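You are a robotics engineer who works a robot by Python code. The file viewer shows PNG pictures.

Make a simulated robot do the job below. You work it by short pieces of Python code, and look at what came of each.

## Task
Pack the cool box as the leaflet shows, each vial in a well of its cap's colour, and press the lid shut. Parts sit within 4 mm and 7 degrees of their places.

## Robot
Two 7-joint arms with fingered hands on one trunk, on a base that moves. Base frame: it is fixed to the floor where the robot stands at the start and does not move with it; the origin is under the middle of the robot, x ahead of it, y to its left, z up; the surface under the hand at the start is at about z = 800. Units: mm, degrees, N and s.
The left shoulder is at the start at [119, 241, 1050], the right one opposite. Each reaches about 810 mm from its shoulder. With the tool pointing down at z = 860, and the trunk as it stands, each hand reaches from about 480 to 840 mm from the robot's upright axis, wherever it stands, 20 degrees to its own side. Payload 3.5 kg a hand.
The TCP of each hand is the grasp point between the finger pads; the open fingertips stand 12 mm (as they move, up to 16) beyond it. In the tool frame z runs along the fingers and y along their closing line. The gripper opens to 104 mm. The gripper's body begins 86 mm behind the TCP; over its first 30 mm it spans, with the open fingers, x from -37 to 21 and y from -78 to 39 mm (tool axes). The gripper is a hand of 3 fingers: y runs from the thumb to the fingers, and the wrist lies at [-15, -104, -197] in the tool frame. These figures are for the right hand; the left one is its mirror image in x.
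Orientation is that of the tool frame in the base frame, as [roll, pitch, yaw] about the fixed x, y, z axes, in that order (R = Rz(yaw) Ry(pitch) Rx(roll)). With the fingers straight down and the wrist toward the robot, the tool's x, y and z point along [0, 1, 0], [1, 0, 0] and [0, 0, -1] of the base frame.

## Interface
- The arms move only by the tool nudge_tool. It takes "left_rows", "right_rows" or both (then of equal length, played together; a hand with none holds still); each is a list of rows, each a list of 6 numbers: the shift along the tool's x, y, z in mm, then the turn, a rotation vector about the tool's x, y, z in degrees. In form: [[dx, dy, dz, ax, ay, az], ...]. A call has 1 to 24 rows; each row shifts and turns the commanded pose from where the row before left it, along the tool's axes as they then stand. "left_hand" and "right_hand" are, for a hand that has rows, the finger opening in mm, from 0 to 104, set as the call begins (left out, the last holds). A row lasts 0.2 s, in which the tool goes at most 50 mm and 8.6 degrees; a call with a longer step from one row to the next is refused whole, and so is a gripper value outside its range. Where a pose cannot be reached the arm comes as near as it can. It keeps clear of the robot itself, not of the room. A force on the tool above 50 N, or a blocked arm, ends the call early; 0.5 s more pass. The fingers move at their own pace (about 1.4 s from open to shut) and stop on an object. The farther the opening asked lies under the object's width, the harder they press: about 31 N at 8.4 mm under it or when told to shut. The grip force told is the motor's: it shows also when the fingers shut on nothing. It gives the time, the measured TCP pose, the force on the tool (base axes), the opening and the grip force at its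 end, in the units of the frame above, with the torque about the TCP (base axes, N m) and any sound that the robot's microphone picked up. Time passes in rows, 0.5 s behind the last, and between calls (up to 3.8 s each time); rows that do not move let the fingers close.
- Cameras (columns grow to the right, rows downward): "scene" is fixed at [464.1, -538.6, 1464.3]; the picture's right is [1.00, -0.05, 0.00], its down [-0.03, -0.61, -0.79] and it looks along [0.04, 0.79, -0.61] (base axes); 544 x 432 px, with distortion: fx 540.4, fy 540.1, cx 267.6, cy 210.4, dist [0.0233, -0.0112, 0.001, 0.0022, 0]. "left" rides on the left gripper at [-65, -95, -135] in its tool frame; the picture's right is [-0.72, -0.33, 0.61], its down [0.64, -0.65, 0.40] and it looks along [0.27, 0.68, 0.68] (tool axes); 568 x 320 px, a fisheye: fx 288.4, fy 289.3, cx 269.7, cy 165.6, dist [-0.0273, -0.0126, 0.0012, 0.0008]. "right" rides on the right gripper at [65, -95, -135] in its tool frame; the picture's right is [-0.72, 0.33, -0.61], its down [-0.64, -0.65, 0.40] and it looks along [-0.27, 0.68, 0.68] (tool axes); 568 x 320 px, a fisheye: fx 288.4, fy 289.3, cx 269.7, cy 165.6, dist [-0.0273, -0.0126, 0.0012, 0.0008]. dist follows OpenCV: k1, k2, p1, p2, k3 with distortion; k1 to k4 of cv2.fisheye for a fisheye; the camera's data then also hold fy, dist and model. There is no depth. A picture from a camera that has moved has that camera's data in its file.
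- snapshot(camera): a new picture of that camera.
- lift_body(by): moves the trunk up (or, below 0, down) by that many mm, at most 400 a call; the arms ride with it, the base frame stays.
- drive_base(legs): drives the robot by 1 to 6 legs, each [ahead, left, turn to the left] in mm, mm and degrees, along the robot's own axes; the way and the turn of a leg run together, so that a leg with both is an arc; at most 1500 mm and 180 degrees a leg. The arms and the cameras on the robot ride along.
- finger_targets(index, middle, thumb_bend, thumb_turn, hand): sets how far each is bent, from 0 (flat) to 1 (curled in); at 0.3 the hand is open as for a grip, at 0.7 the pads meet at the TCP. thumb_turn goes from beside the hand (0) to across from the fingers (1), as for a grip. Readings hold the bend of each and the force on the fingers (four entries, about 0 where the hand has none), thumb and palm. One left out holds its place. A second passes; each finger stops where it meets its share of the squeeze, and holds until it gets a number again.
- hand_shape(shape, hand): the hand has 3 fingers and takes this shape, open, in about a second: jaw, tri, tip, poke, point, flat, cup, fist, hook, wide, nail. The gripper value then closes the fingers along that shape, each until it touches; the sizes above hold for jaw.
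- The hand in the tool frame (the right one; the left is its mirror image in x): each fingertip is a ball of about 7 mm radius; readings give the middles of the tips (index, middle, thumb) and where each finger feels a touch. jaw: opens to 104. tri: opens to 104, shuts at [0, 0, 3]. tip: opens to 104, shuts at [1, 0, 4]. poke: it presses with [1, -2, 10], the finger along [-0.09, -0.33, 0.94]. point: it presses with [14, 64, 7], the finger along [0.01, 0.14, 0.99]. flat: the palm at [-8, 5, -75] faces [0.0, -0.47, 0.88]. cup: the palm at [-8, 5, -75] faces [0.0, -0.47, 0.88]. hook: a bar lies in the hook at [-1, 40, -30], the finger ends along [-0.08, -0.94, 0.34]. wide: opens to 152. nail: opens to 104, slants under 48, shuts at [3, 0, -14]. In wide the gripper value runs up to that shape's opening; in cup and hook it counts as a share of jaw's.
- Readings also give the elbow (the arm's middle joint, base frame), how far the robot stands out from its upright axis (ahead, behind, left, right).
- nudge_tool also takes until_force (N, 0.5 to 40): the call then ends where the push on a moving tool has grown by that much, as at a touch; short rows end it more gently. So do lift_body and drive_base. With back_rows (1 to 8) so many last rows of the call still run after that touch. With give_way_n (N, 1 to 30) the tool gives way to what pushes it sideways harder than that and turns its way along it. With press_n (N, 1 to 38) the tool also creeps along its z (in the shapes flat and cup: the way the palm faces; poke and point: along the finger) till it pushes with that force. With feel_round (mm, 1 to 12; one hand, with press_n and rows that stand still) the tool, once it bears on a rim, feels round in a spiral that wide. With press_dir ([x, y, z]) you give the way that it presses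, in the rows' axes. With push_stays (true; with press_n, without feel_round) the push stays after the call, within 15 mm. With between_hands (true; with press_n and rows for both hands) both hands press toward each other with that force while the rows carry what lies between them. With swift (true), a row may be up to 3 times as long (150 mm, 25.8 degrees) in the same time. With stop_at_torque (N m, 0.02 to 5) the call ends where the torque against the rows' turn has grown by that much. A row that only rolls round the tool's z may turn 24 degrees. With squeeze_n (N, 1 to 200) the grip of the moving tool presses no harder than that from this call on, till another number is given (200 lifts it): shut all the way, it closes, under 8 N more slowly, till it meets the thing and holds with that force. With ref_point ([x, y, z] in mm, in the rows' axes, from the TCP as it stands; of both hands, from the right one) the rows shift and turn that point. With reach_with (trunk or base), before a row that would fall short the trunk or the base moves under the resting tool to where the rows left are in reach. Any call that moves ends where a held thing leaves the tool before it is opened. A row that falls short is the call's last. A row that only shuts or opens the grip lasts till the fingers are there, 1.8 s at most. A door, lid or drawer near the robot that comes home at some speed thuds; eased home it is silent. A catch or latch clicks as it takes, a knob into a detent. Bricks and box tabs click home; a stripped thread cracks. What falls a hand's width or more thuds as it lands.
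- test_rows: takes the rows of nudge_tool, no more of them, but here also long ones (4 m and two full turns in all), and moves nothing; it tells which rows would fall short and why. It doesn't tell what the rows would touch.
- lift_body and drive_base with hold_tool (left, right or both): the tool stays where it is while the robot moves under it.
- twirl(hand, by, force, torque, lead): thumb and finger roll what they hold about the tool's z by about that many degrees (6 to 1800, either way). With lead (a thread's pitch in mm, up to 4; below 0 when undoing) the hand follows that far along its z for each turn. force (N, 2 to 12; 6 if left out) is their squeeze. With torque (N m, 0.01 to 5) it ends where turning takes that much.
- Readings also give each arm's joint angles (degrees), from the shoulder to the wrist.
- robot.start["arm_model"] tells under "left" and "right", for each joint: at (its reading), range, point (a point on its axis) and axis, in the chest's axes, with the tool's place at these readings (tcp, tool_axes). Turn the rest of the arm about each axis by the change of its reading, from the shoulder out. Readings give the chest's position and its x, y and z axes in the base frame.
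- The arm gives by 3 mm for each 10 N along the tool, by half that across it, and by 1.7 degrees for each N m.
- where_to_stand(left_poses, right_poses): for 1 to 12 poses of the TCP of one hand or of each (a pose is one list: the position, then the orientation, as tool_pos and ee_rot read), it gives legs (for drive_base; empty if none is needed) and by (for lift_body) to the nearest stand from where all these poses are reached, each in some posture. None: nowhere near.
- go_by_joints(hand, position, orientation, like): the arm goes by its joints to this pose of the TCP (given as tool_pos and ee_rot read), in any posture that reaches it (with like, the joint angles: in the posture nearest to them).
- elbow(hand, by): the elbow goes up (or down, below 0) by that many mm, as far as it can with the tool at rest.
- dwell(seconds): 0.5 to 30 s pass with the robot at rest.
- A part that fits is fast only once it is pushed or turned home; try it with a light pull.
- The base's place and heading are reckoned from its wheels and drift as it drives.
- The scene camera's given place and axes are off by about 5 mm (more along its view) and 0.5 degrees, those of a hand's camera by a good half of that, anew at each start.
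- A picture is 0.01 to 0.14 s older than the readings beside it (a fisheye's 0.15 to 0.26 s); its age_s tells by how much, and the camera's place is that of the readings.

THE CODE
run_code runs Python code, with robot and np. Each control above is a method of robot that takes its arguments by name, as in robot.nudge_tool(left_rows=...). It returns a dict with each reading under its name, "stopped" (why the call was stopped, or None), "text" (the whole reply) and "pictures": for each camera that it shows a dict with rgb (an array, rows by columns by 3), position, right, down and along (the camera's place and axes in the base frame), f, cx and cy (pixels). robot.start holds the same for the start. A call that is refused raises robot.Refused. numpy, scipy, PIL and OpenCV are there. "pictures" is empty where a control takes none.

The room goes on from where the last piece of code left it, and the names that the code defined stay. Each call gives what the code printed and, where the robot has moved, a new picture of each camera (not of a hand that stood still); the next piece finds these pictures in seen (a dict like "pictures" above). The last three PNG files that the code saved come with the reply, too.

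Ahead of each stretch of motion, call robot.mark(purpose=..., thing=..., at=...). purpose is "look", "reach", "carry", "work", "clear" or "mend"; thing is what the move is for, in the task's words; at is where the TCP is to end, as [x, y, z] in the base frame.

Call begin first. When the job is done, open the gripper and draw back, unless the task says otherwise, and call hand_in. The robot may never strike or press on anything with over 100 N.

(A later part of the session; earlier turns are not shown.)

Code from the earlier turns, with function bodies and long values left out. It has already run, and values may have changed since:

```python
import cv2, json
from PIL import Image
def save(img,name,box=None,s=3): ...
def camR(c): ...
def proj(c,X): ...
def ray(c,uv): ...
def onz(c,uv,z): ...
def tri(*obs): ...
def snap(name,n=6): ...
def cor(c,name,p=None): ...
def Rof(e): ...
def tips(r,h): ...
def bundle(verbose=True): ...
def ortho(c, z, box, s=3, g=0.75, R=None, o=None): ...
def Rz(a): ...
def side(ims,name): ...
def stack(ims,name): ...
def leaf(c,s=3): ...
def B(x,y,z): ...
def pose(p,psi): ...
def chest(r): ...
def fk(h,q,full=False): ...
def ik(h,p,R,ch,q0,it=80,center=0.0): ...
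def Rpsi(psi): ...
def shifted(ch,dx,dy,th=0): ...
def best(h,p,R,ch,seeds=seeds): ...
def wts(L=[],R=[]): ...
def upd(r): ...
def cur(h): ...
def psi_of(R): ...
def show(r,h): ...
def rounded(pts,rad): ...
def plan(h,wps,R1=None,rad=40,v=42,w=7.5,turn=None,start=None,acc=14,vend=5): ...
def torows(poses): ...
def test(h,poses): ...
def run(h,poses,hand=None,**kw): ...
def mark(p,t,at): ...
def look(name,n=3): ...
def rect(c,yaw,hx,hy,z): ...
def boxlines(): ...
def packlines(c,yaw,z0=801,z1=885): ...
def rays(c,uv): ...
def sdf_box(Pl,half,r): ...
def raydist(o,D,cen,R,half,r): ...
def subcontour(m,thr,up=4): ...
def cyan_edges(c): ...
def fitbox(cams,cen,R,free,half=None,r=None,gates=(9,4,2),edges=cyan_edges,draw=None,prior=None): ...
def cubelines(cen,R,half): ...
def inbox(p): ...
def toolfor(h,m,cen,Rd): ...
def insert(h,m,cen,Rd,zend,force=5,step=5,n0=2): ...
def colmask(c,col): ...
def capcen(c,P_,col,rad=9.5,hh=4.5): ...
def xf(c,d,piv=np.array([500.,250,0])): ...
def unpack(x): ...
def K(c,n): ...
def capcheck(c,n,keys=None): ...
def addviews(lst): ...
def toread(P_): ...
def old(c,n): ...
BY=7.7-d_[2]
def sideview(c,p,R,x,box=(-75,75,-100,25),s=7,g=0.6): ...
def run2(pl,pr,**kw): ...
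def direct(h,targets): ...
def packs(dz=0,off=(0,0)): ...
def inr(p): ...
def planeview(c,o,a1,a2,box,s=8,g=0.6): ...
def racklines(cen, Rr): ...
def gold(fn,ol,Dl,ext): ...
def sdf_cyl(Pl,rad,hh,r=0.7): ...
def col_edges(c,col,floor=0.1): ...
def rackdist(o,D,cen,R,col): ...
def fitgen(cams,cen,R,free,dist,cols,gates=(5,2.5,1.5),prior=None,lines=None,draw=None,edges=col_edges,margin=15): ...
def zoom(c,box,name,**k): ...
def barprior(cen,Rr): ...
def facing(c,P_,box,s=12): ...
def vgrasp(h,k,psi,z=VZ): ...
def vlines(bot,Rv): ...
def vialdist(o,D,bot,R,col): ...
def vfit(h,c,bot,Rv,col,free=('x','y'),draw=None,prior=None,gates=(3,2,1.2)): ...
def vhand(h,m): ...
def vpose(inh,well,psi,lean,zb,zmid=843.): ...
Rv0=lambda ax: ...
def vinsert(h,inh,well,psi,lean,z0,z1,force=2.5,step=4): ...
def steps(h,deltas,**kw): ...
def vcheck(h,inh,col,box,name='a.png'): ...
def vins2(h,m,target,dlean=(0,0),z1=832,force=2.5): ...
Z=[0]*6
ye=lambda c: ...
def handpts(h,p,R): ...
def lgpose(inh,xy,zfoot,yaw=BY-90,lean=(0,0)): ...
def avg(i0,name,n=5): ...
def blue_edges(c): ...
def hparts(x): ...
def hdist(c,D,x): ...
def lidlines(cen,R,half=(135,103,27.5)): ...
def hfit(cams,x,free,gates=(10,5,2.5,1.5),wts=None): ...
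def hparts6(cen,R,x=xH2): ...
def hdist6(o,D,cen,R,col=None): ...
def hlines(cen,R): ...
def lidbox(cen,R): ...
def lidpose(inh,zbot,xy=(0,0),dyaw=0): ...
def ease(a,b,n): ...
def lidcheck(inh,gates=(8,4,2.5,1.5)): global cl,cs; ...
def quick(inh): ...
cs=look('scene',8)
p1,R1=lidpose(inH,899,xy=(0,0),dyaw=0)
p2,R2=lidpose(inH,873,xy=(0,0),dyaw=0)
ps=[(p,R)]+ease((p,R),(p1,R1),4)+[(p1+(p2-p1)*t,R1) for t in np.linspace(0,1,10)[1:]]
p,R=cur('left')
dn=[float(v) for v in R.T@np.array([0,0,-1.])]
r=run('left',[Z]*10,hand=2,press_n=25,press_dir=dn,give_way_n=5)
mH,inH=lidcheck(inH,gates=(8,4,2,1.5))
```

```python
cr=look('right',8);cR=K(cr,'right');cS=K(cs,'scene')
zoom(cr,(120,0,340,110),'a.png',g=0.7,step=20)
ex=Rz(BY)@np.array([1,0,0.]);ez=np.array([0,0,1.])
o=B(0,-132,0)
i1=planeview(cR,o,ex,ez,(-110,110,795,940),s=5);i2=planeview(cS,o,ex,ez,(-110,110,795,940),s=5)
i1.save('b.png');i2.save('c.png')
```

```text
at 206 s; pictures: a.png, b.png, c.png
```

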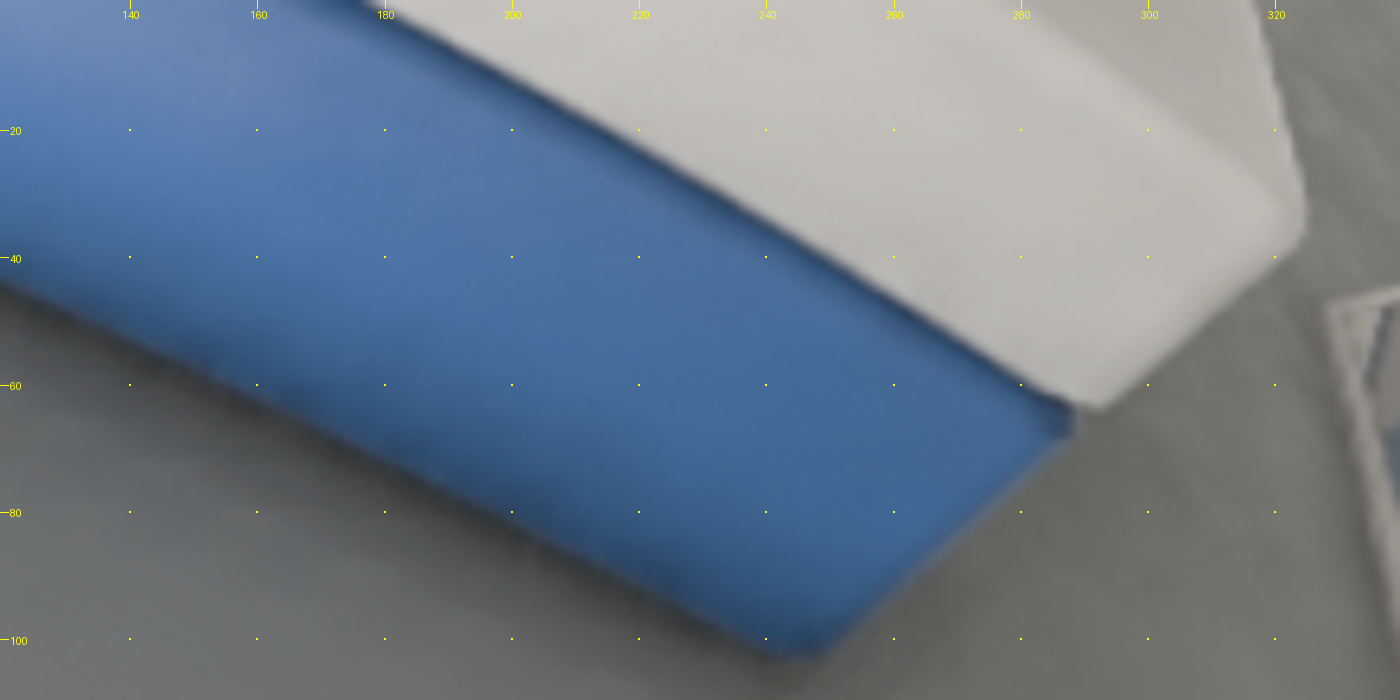

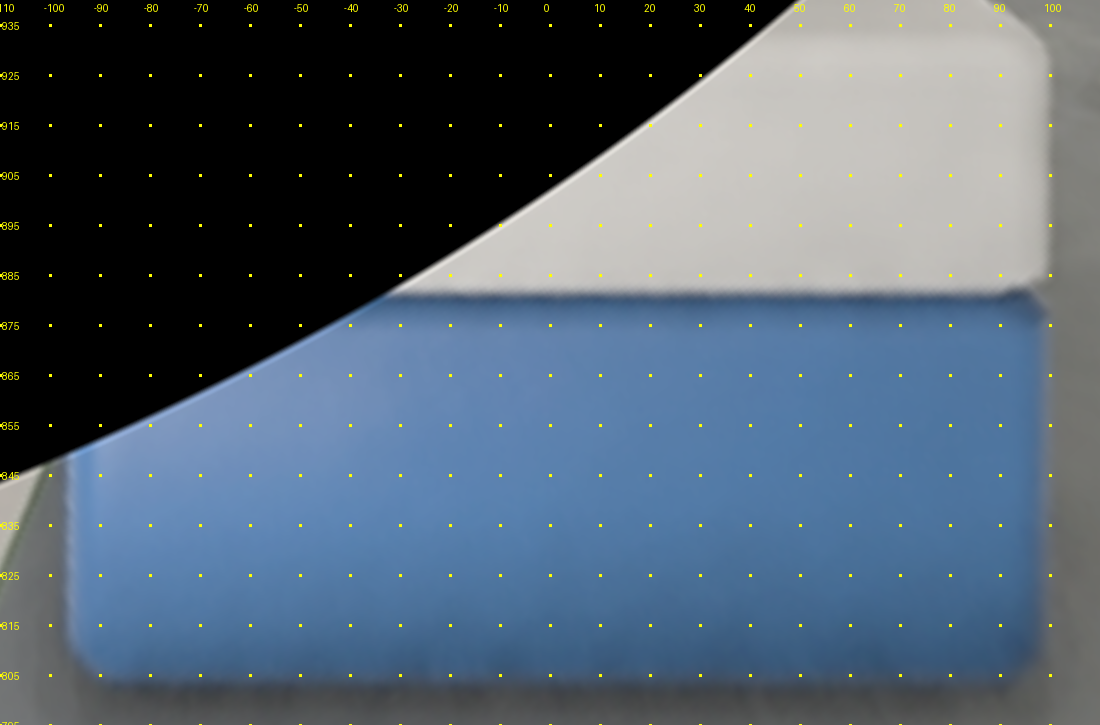

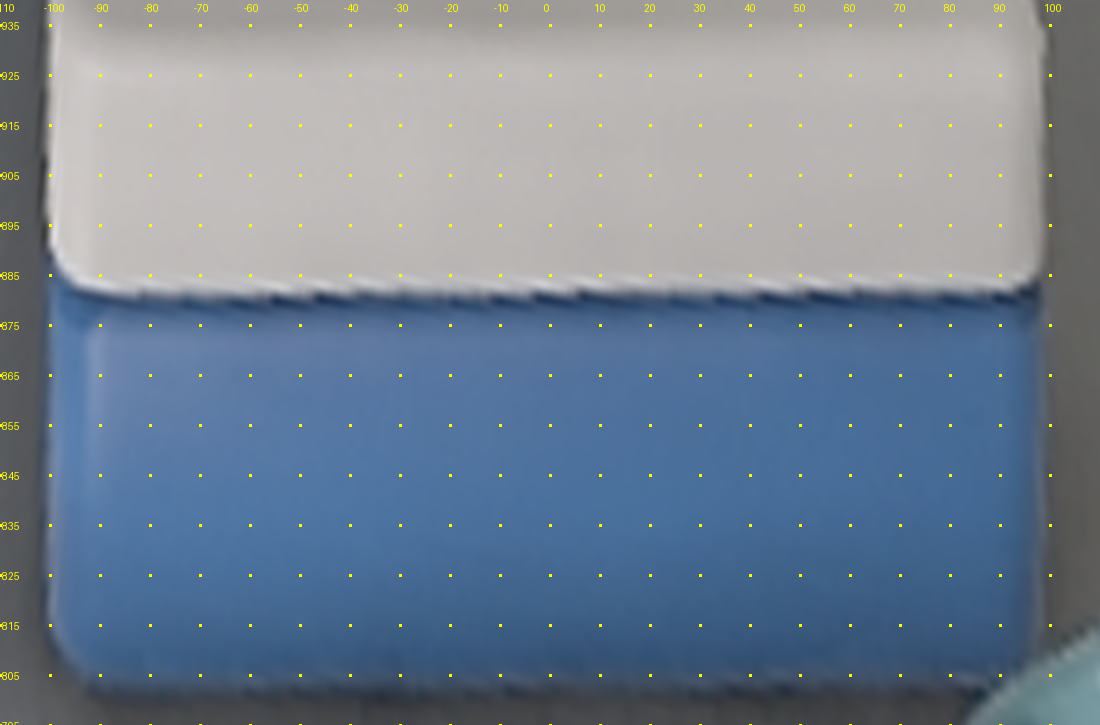

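```python
p,R=cur('left');dn=[float(v) for v in R.T@np.array([0,0,-1.])]
cs_a=cs;cr_a=cr
r=run('left',[Z]*5,press_n=34,press_dir=dn)
print(r.get('left_touch'),r.get('left_mean force'))
cr=look('right',8);cs=look('scene',8)
def seam(c,xs=(-20,80)):
    us=np.arange(xs[0],xs[1],2.);vs=np.arange(870,895,0.1);UU,VV=np.meshgrid(us,vs)
    uv=proj(c,B(0,-132,0)+UU.reshape(-1,1)*ex+VV.reshape(-1,1)*ez).reshape(UU.shape+(2,)).astype(np.float32)
    g=cv2.remap(c['rgb'][...,0].astype(np.float32),uv[...,0],uv[...,1],cv2.INTER_LINEAR).mean(1)
    th=(g[-60:].mean()+g[:60].mean())/2;return round(float(vs[np.argmax(g>th)]),2)
print('seam',seam(K(cr_a,'right')),'->',seam(K(cr,'right')),'scene',seam(K(cs_a,'scene')),'->',seam(K(cs,'scene')))
```

```text
t=207.5 stop=None left p=[462.1 158.7 968.5] psi=5.4 rot=[176.2, -3.8, 95.7] F=[-1.9, -2.9, 31.2] T=[-0.01, 0.08, -0.02] w=10.9 gf=30.6
   tips [[-2.8, 11.1, 3.7], [9.9, 11.2, 2.4], [-0.6, -15.1, 1.8]] ff [23.7, 12.0, 0.0, 0.1, 38.0, 0.0] q [142.5, -6.4, -93.6, 108.7, 88.0, -94.1, 117.0] elbow [409.7, 411.3, 1226.4] chest [150.4, 234.3, 1057.1] base [53.5, 232.3, 0.2]
   >> left joints allow a turn about the tool's z of: [210.0, -60.0]
[[-3.9, 7.6, 4.1], [10.1, 6.5, 3.3], [0.5, -9.6, 2.3]] [-2.05, -2.72, 28.67]
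seam 881.9 -> 882.1 scene 882.0 -> 882.0
at 208 s; pictures: scene
```

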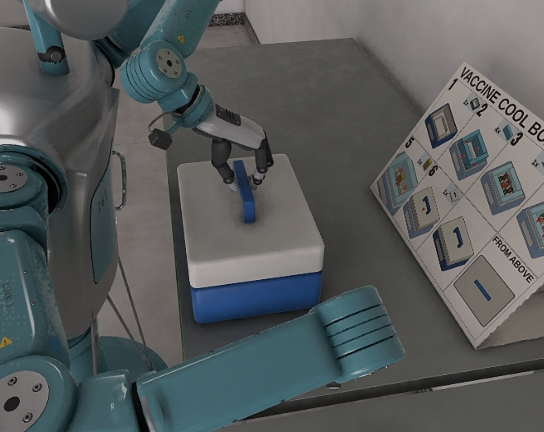

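```python
r=steps('left',[[0,0,3.5],[0,0,3.5],[0,0,3],[0,0,1.5],[0,0,0],[0,0,0]])
f=r['left_mean force'][2] if r.get('left_mean force') else r['left_wrist_force'][2];print('fz',f)
need=float(np.clip((f+6.5)*0.36,0,4))
if need>0.3:
    r=steps('left',[[0,0,need/2],[0,0,need/2],[0,0,0],[0,0,0]]);print(r.get('left_mean force'))
cr=look('right',8);cs=look('scene',8)
print('seam',seam(K(cr,'right')),seam(K(cs,'scene')))
```

```text
t=208.8 stop=None left p=[461.7 159.4 969.2] psi=5.4 rot=[176.6, -4.1, 95.6] F=[0.1, -3.2, 9.7] T=[0.0, 0.05, 0.03] w=10.9 gf=31.1
   tips [[-2.8, 11.1, 3.7], [9.9, 11.2, 2.4], [0.7, -14.6, 3.5]] ff [22.2, 10.2, 0.1, 0.0, 33.5, 0.0] q [142.6, -6.3, -93.3, 108.5, 88.5, -94.3, 116.4] elbow [409.7, 411.3, 1226.4] chest [151.7, 233.8, 1056.9] base [53.5, 232.3, 0.2]
   >> left joints allow a turn about the tool's z of: [210.0, -60.0]
fz 9.07
t=209.7 stop=None left p=[461.7 159.5 969.7] psi=5.2 rot=[176.8, -4.3, 95.4] F=[-1.0, -4.3, 0.5] T=[-0.02, -0.02, 0.0] w=10.4 gf=30.7
   tips [[-2.8, 11.1, 3.7], [9.9, 11.2, 2.4], [0.7, -14.6, 3.5]] ff [21.7, 9.3, 0.0, 0.0, 31.5, 0.0] q [142.7, -6.3, -93.2, 108.4, 88.7, -94.4, 116.2] elbow [410.3, 415.0, 1226.1] chest [152.1, 233.7, 1056.8] base [53.5, 232.3, 0.2]
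   >> left joints allow a turn about the tool's z of: [210.0, -60.0]
[-0.09, -4.5, 0.57]
seam 882.0 882.0
at 210 s; pictures: scene
```

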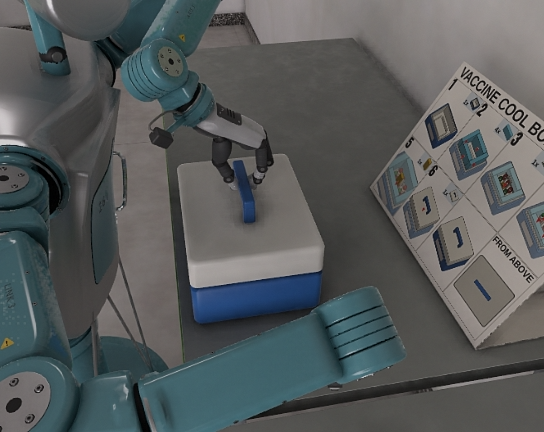

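```python
r=steps('left',[[0,-0.5,1.7],[0,-0.5,1.7],[0,0,0],[0,0,0]]);print(r.get('left_mean force'))
cr=look('right',8);cs=look('scene',8)
print('seam',seam(K(cr,'right')),seam(K(cs,'scene')))
```

```text
t=210.6 stop=None left p=[461.8 159.6 970.5] psi=5.3 rot=[177.0, -4.4, 95.5] F=[-0.6, -1.8, -5.1] T=[-0.05, -0.01, 0.01] w=10.0 gf=30.9
   tips [[-2.8, 11.1, 3.7], [10.2, 11.7, 2.9], [0.7, -14.6, 3.5]] ff [21.1, 8.5, 0.0, 0.0, 30.1, 0.0] q [142.7, -6.5, -93.1, 108.0, 88.9, -94.6, 115.9] elbow [408.8, 415.3, 1228.3] chest [153.1, 233.7, 1057.3] base [53.5, 232.4, 0.2]
   >> left joints allow a turn about the tool's z of: [210.0, -60.0]
[-0.09, -1.12, -6.08]
seam 881.9 882.0
at 211 s; pictures: scene
```

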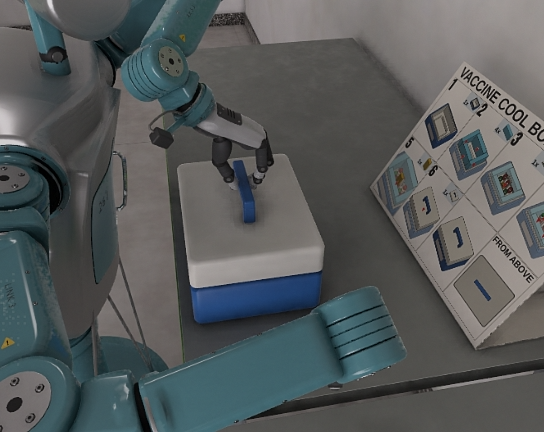

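```python
p,R=cur('left');pe=np.array([510,390,1000.])
ps=plan('left',[p+[0,0,40],np.array([480,260,1015.]),pe],Rpsi(-35),rad=25,turn=(1,3),v=36)
test('left',ps)
mark('clear','lid',pe)
dn=R.T@np.array([0,0,-2.])
rows=[[*map(float,dn),0,0,0],Z,Z]+torows(ps)
r=run('left',rows+[Z],hand=50)
cs=look('scene',8);cr=look('right',8);cl=look('left',6)
print('seam',seam(K(cr,'right')),seam(K(cs,'scene')))
Image.fromarray(cs['rgb']).resize((1088,864),Image.BICUBIC).save('a.png')
Image.fromarray(cl['rgb']).resize((1136,640),Image.BICUBIC).save('b.png')
```

```text
10 rows: every row is in reach
left fingertips at the last pose, as now bent (base frame): [[517.0, 380.0, 998.0], [526.0, 391.0, 999.0], [498.0, 399.0, 999.0]]
t=213.8 stop=None left p=[510.1 388.3 999.5] psi=-35.1 rot=[179.7, -0.2, 54.9] F=[-0.4, 0.0, 0.0] T=[-0.01, 0.01, 0.0] w=47.9 gf=0.0
   tips [[-5.5, 32.7, 4.6], [11.5, 32.7, 3.8], [0.2, -32.6, 3.3]] ff [0.0, 0.0, 0.1, 0.1, 0.0, 0.0] q [130.1, 57.7, -85.0, 129.5, 92.4, -72.2, 41.2] elbow [337.6, 718.8, 1132.5] chest [150.8, 234.0, 1058.5] base [53.5, 232.3, 0.2]
   >> left joints allow a turn about the tool's z of: [200.0, -170.0]
seam 882.5 882.0
at 214 s; pictures: scene, left, a.png, b.png
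```

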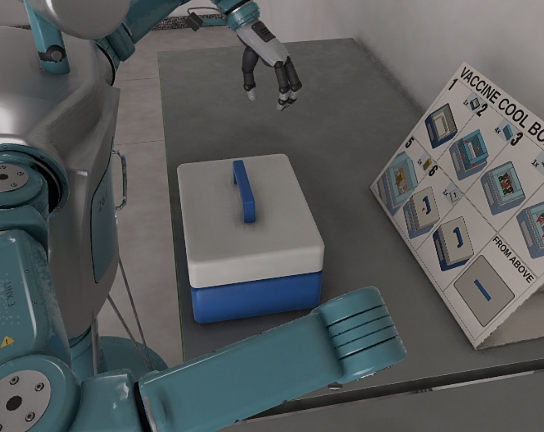

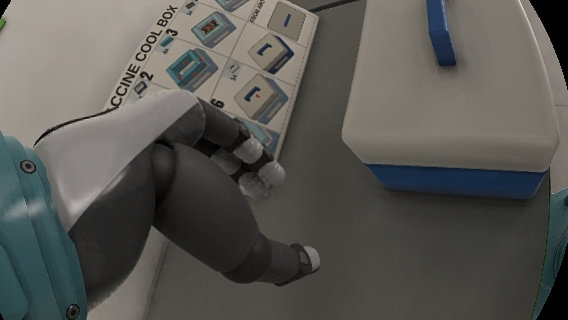

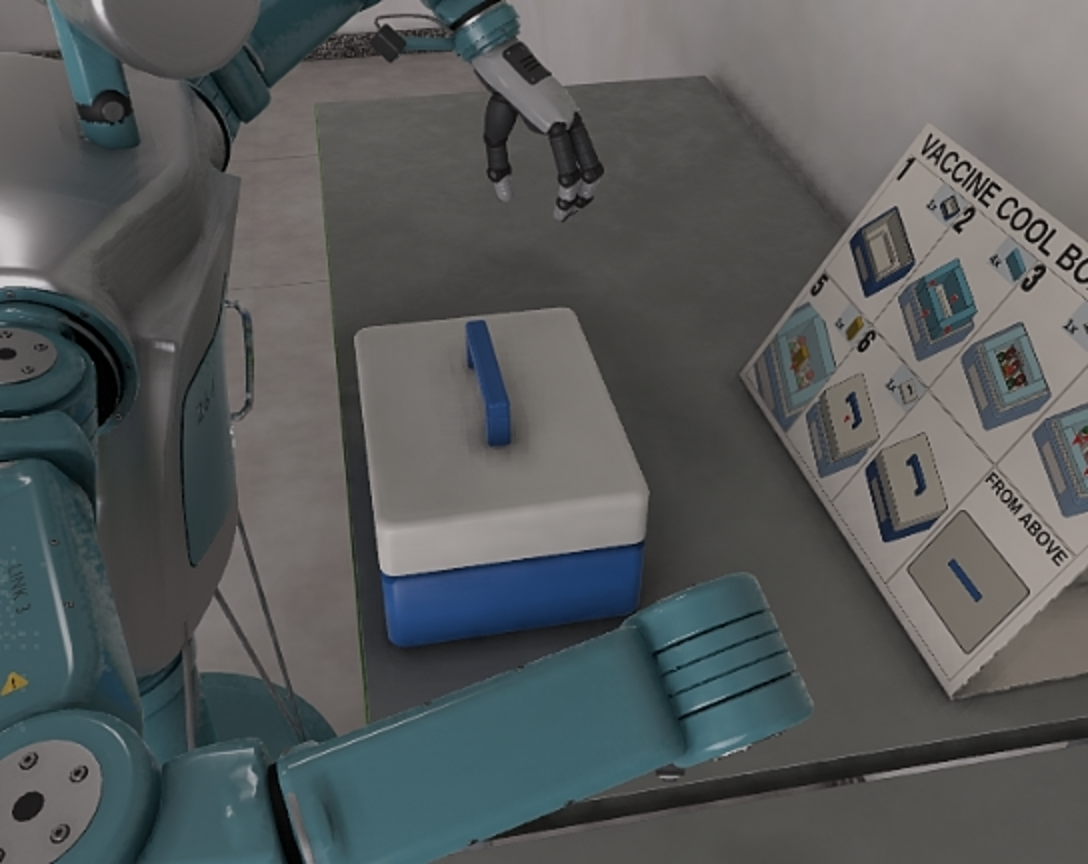

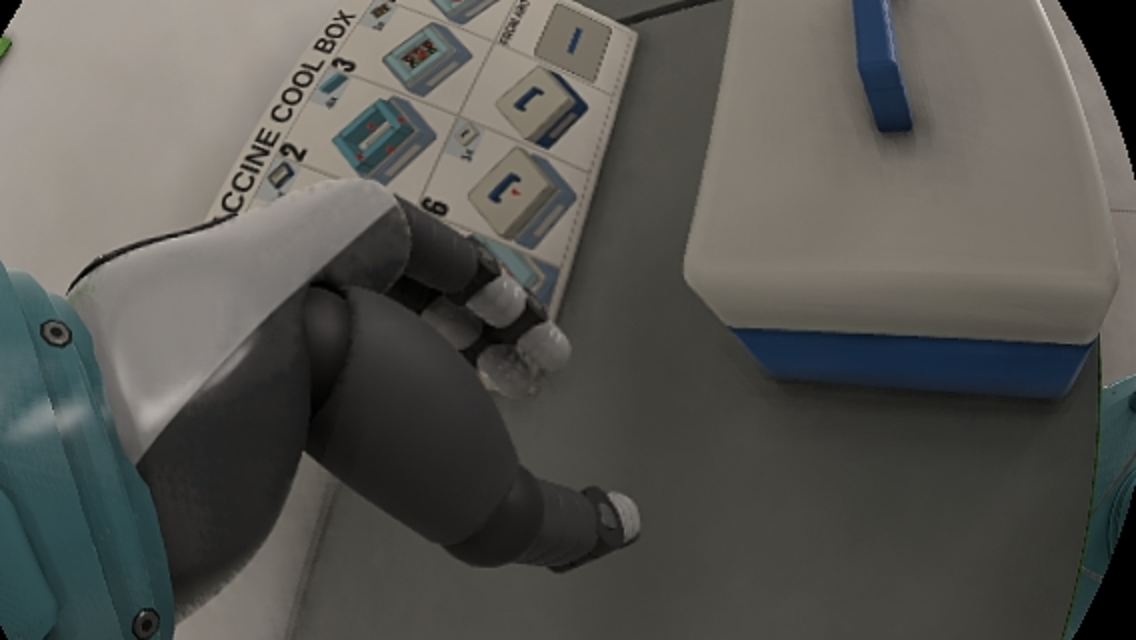

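```python
cL=K(cl,'left')
planeview(cL,B(0,132,0),ex,ez,(-110,110,795,940),s=5).save('a.png')
m=fitgen([cL,K(cs,'scene')],mH[0],mH[1],['x','y','z','rx','ry','rz'],hdist6,['B'],gates=(6,3,2),edges=lambda c,col:blue_edges(c))
print('lid centre',inbox(m[0]),'lean',Rz(BY).T@m[1][:,2]*57.3,'dyaw',np.degrees(np.arctan2(m[1][1,0],m[1][0,0]))-BY-90)
```

```text
fit [461.8 161.1 966.4] rpy [-0.6 -0.1 98.4] n [70, 71] med 0.16
lid centre [ -0.3  -2.4 966.4] lean [-0.6 -0.1 57.3] dyaw 0.4235373777288345
at 214 s; pictures: a.png
```

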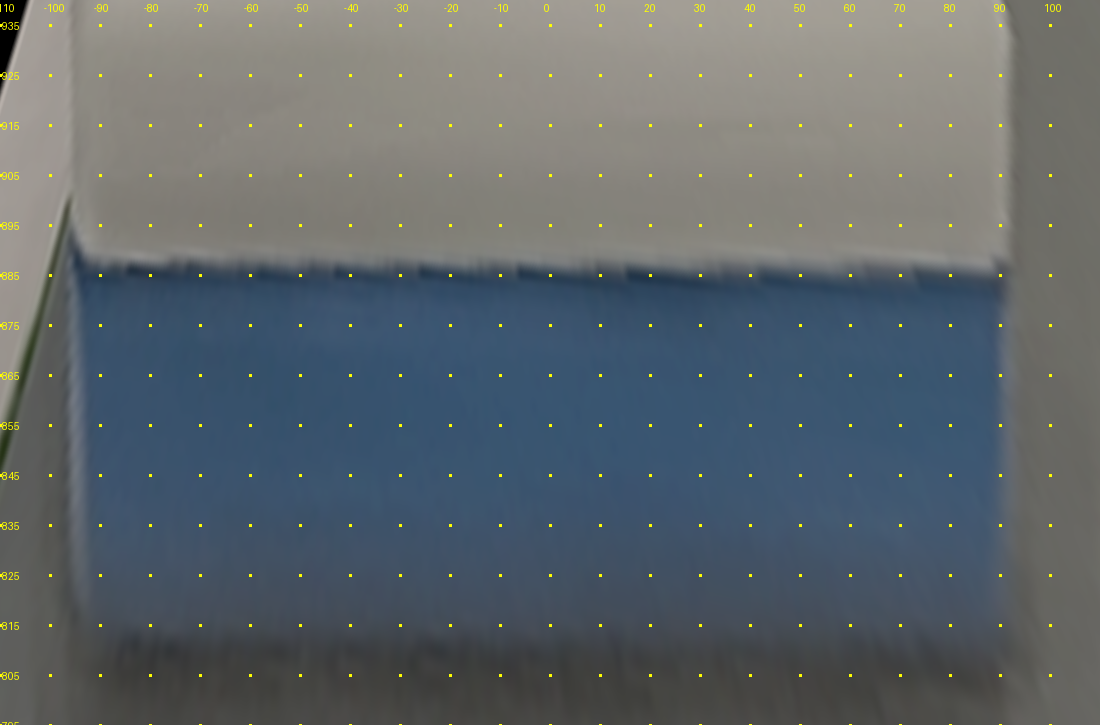

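Request:
hand_in()

```text
Handed in.
```

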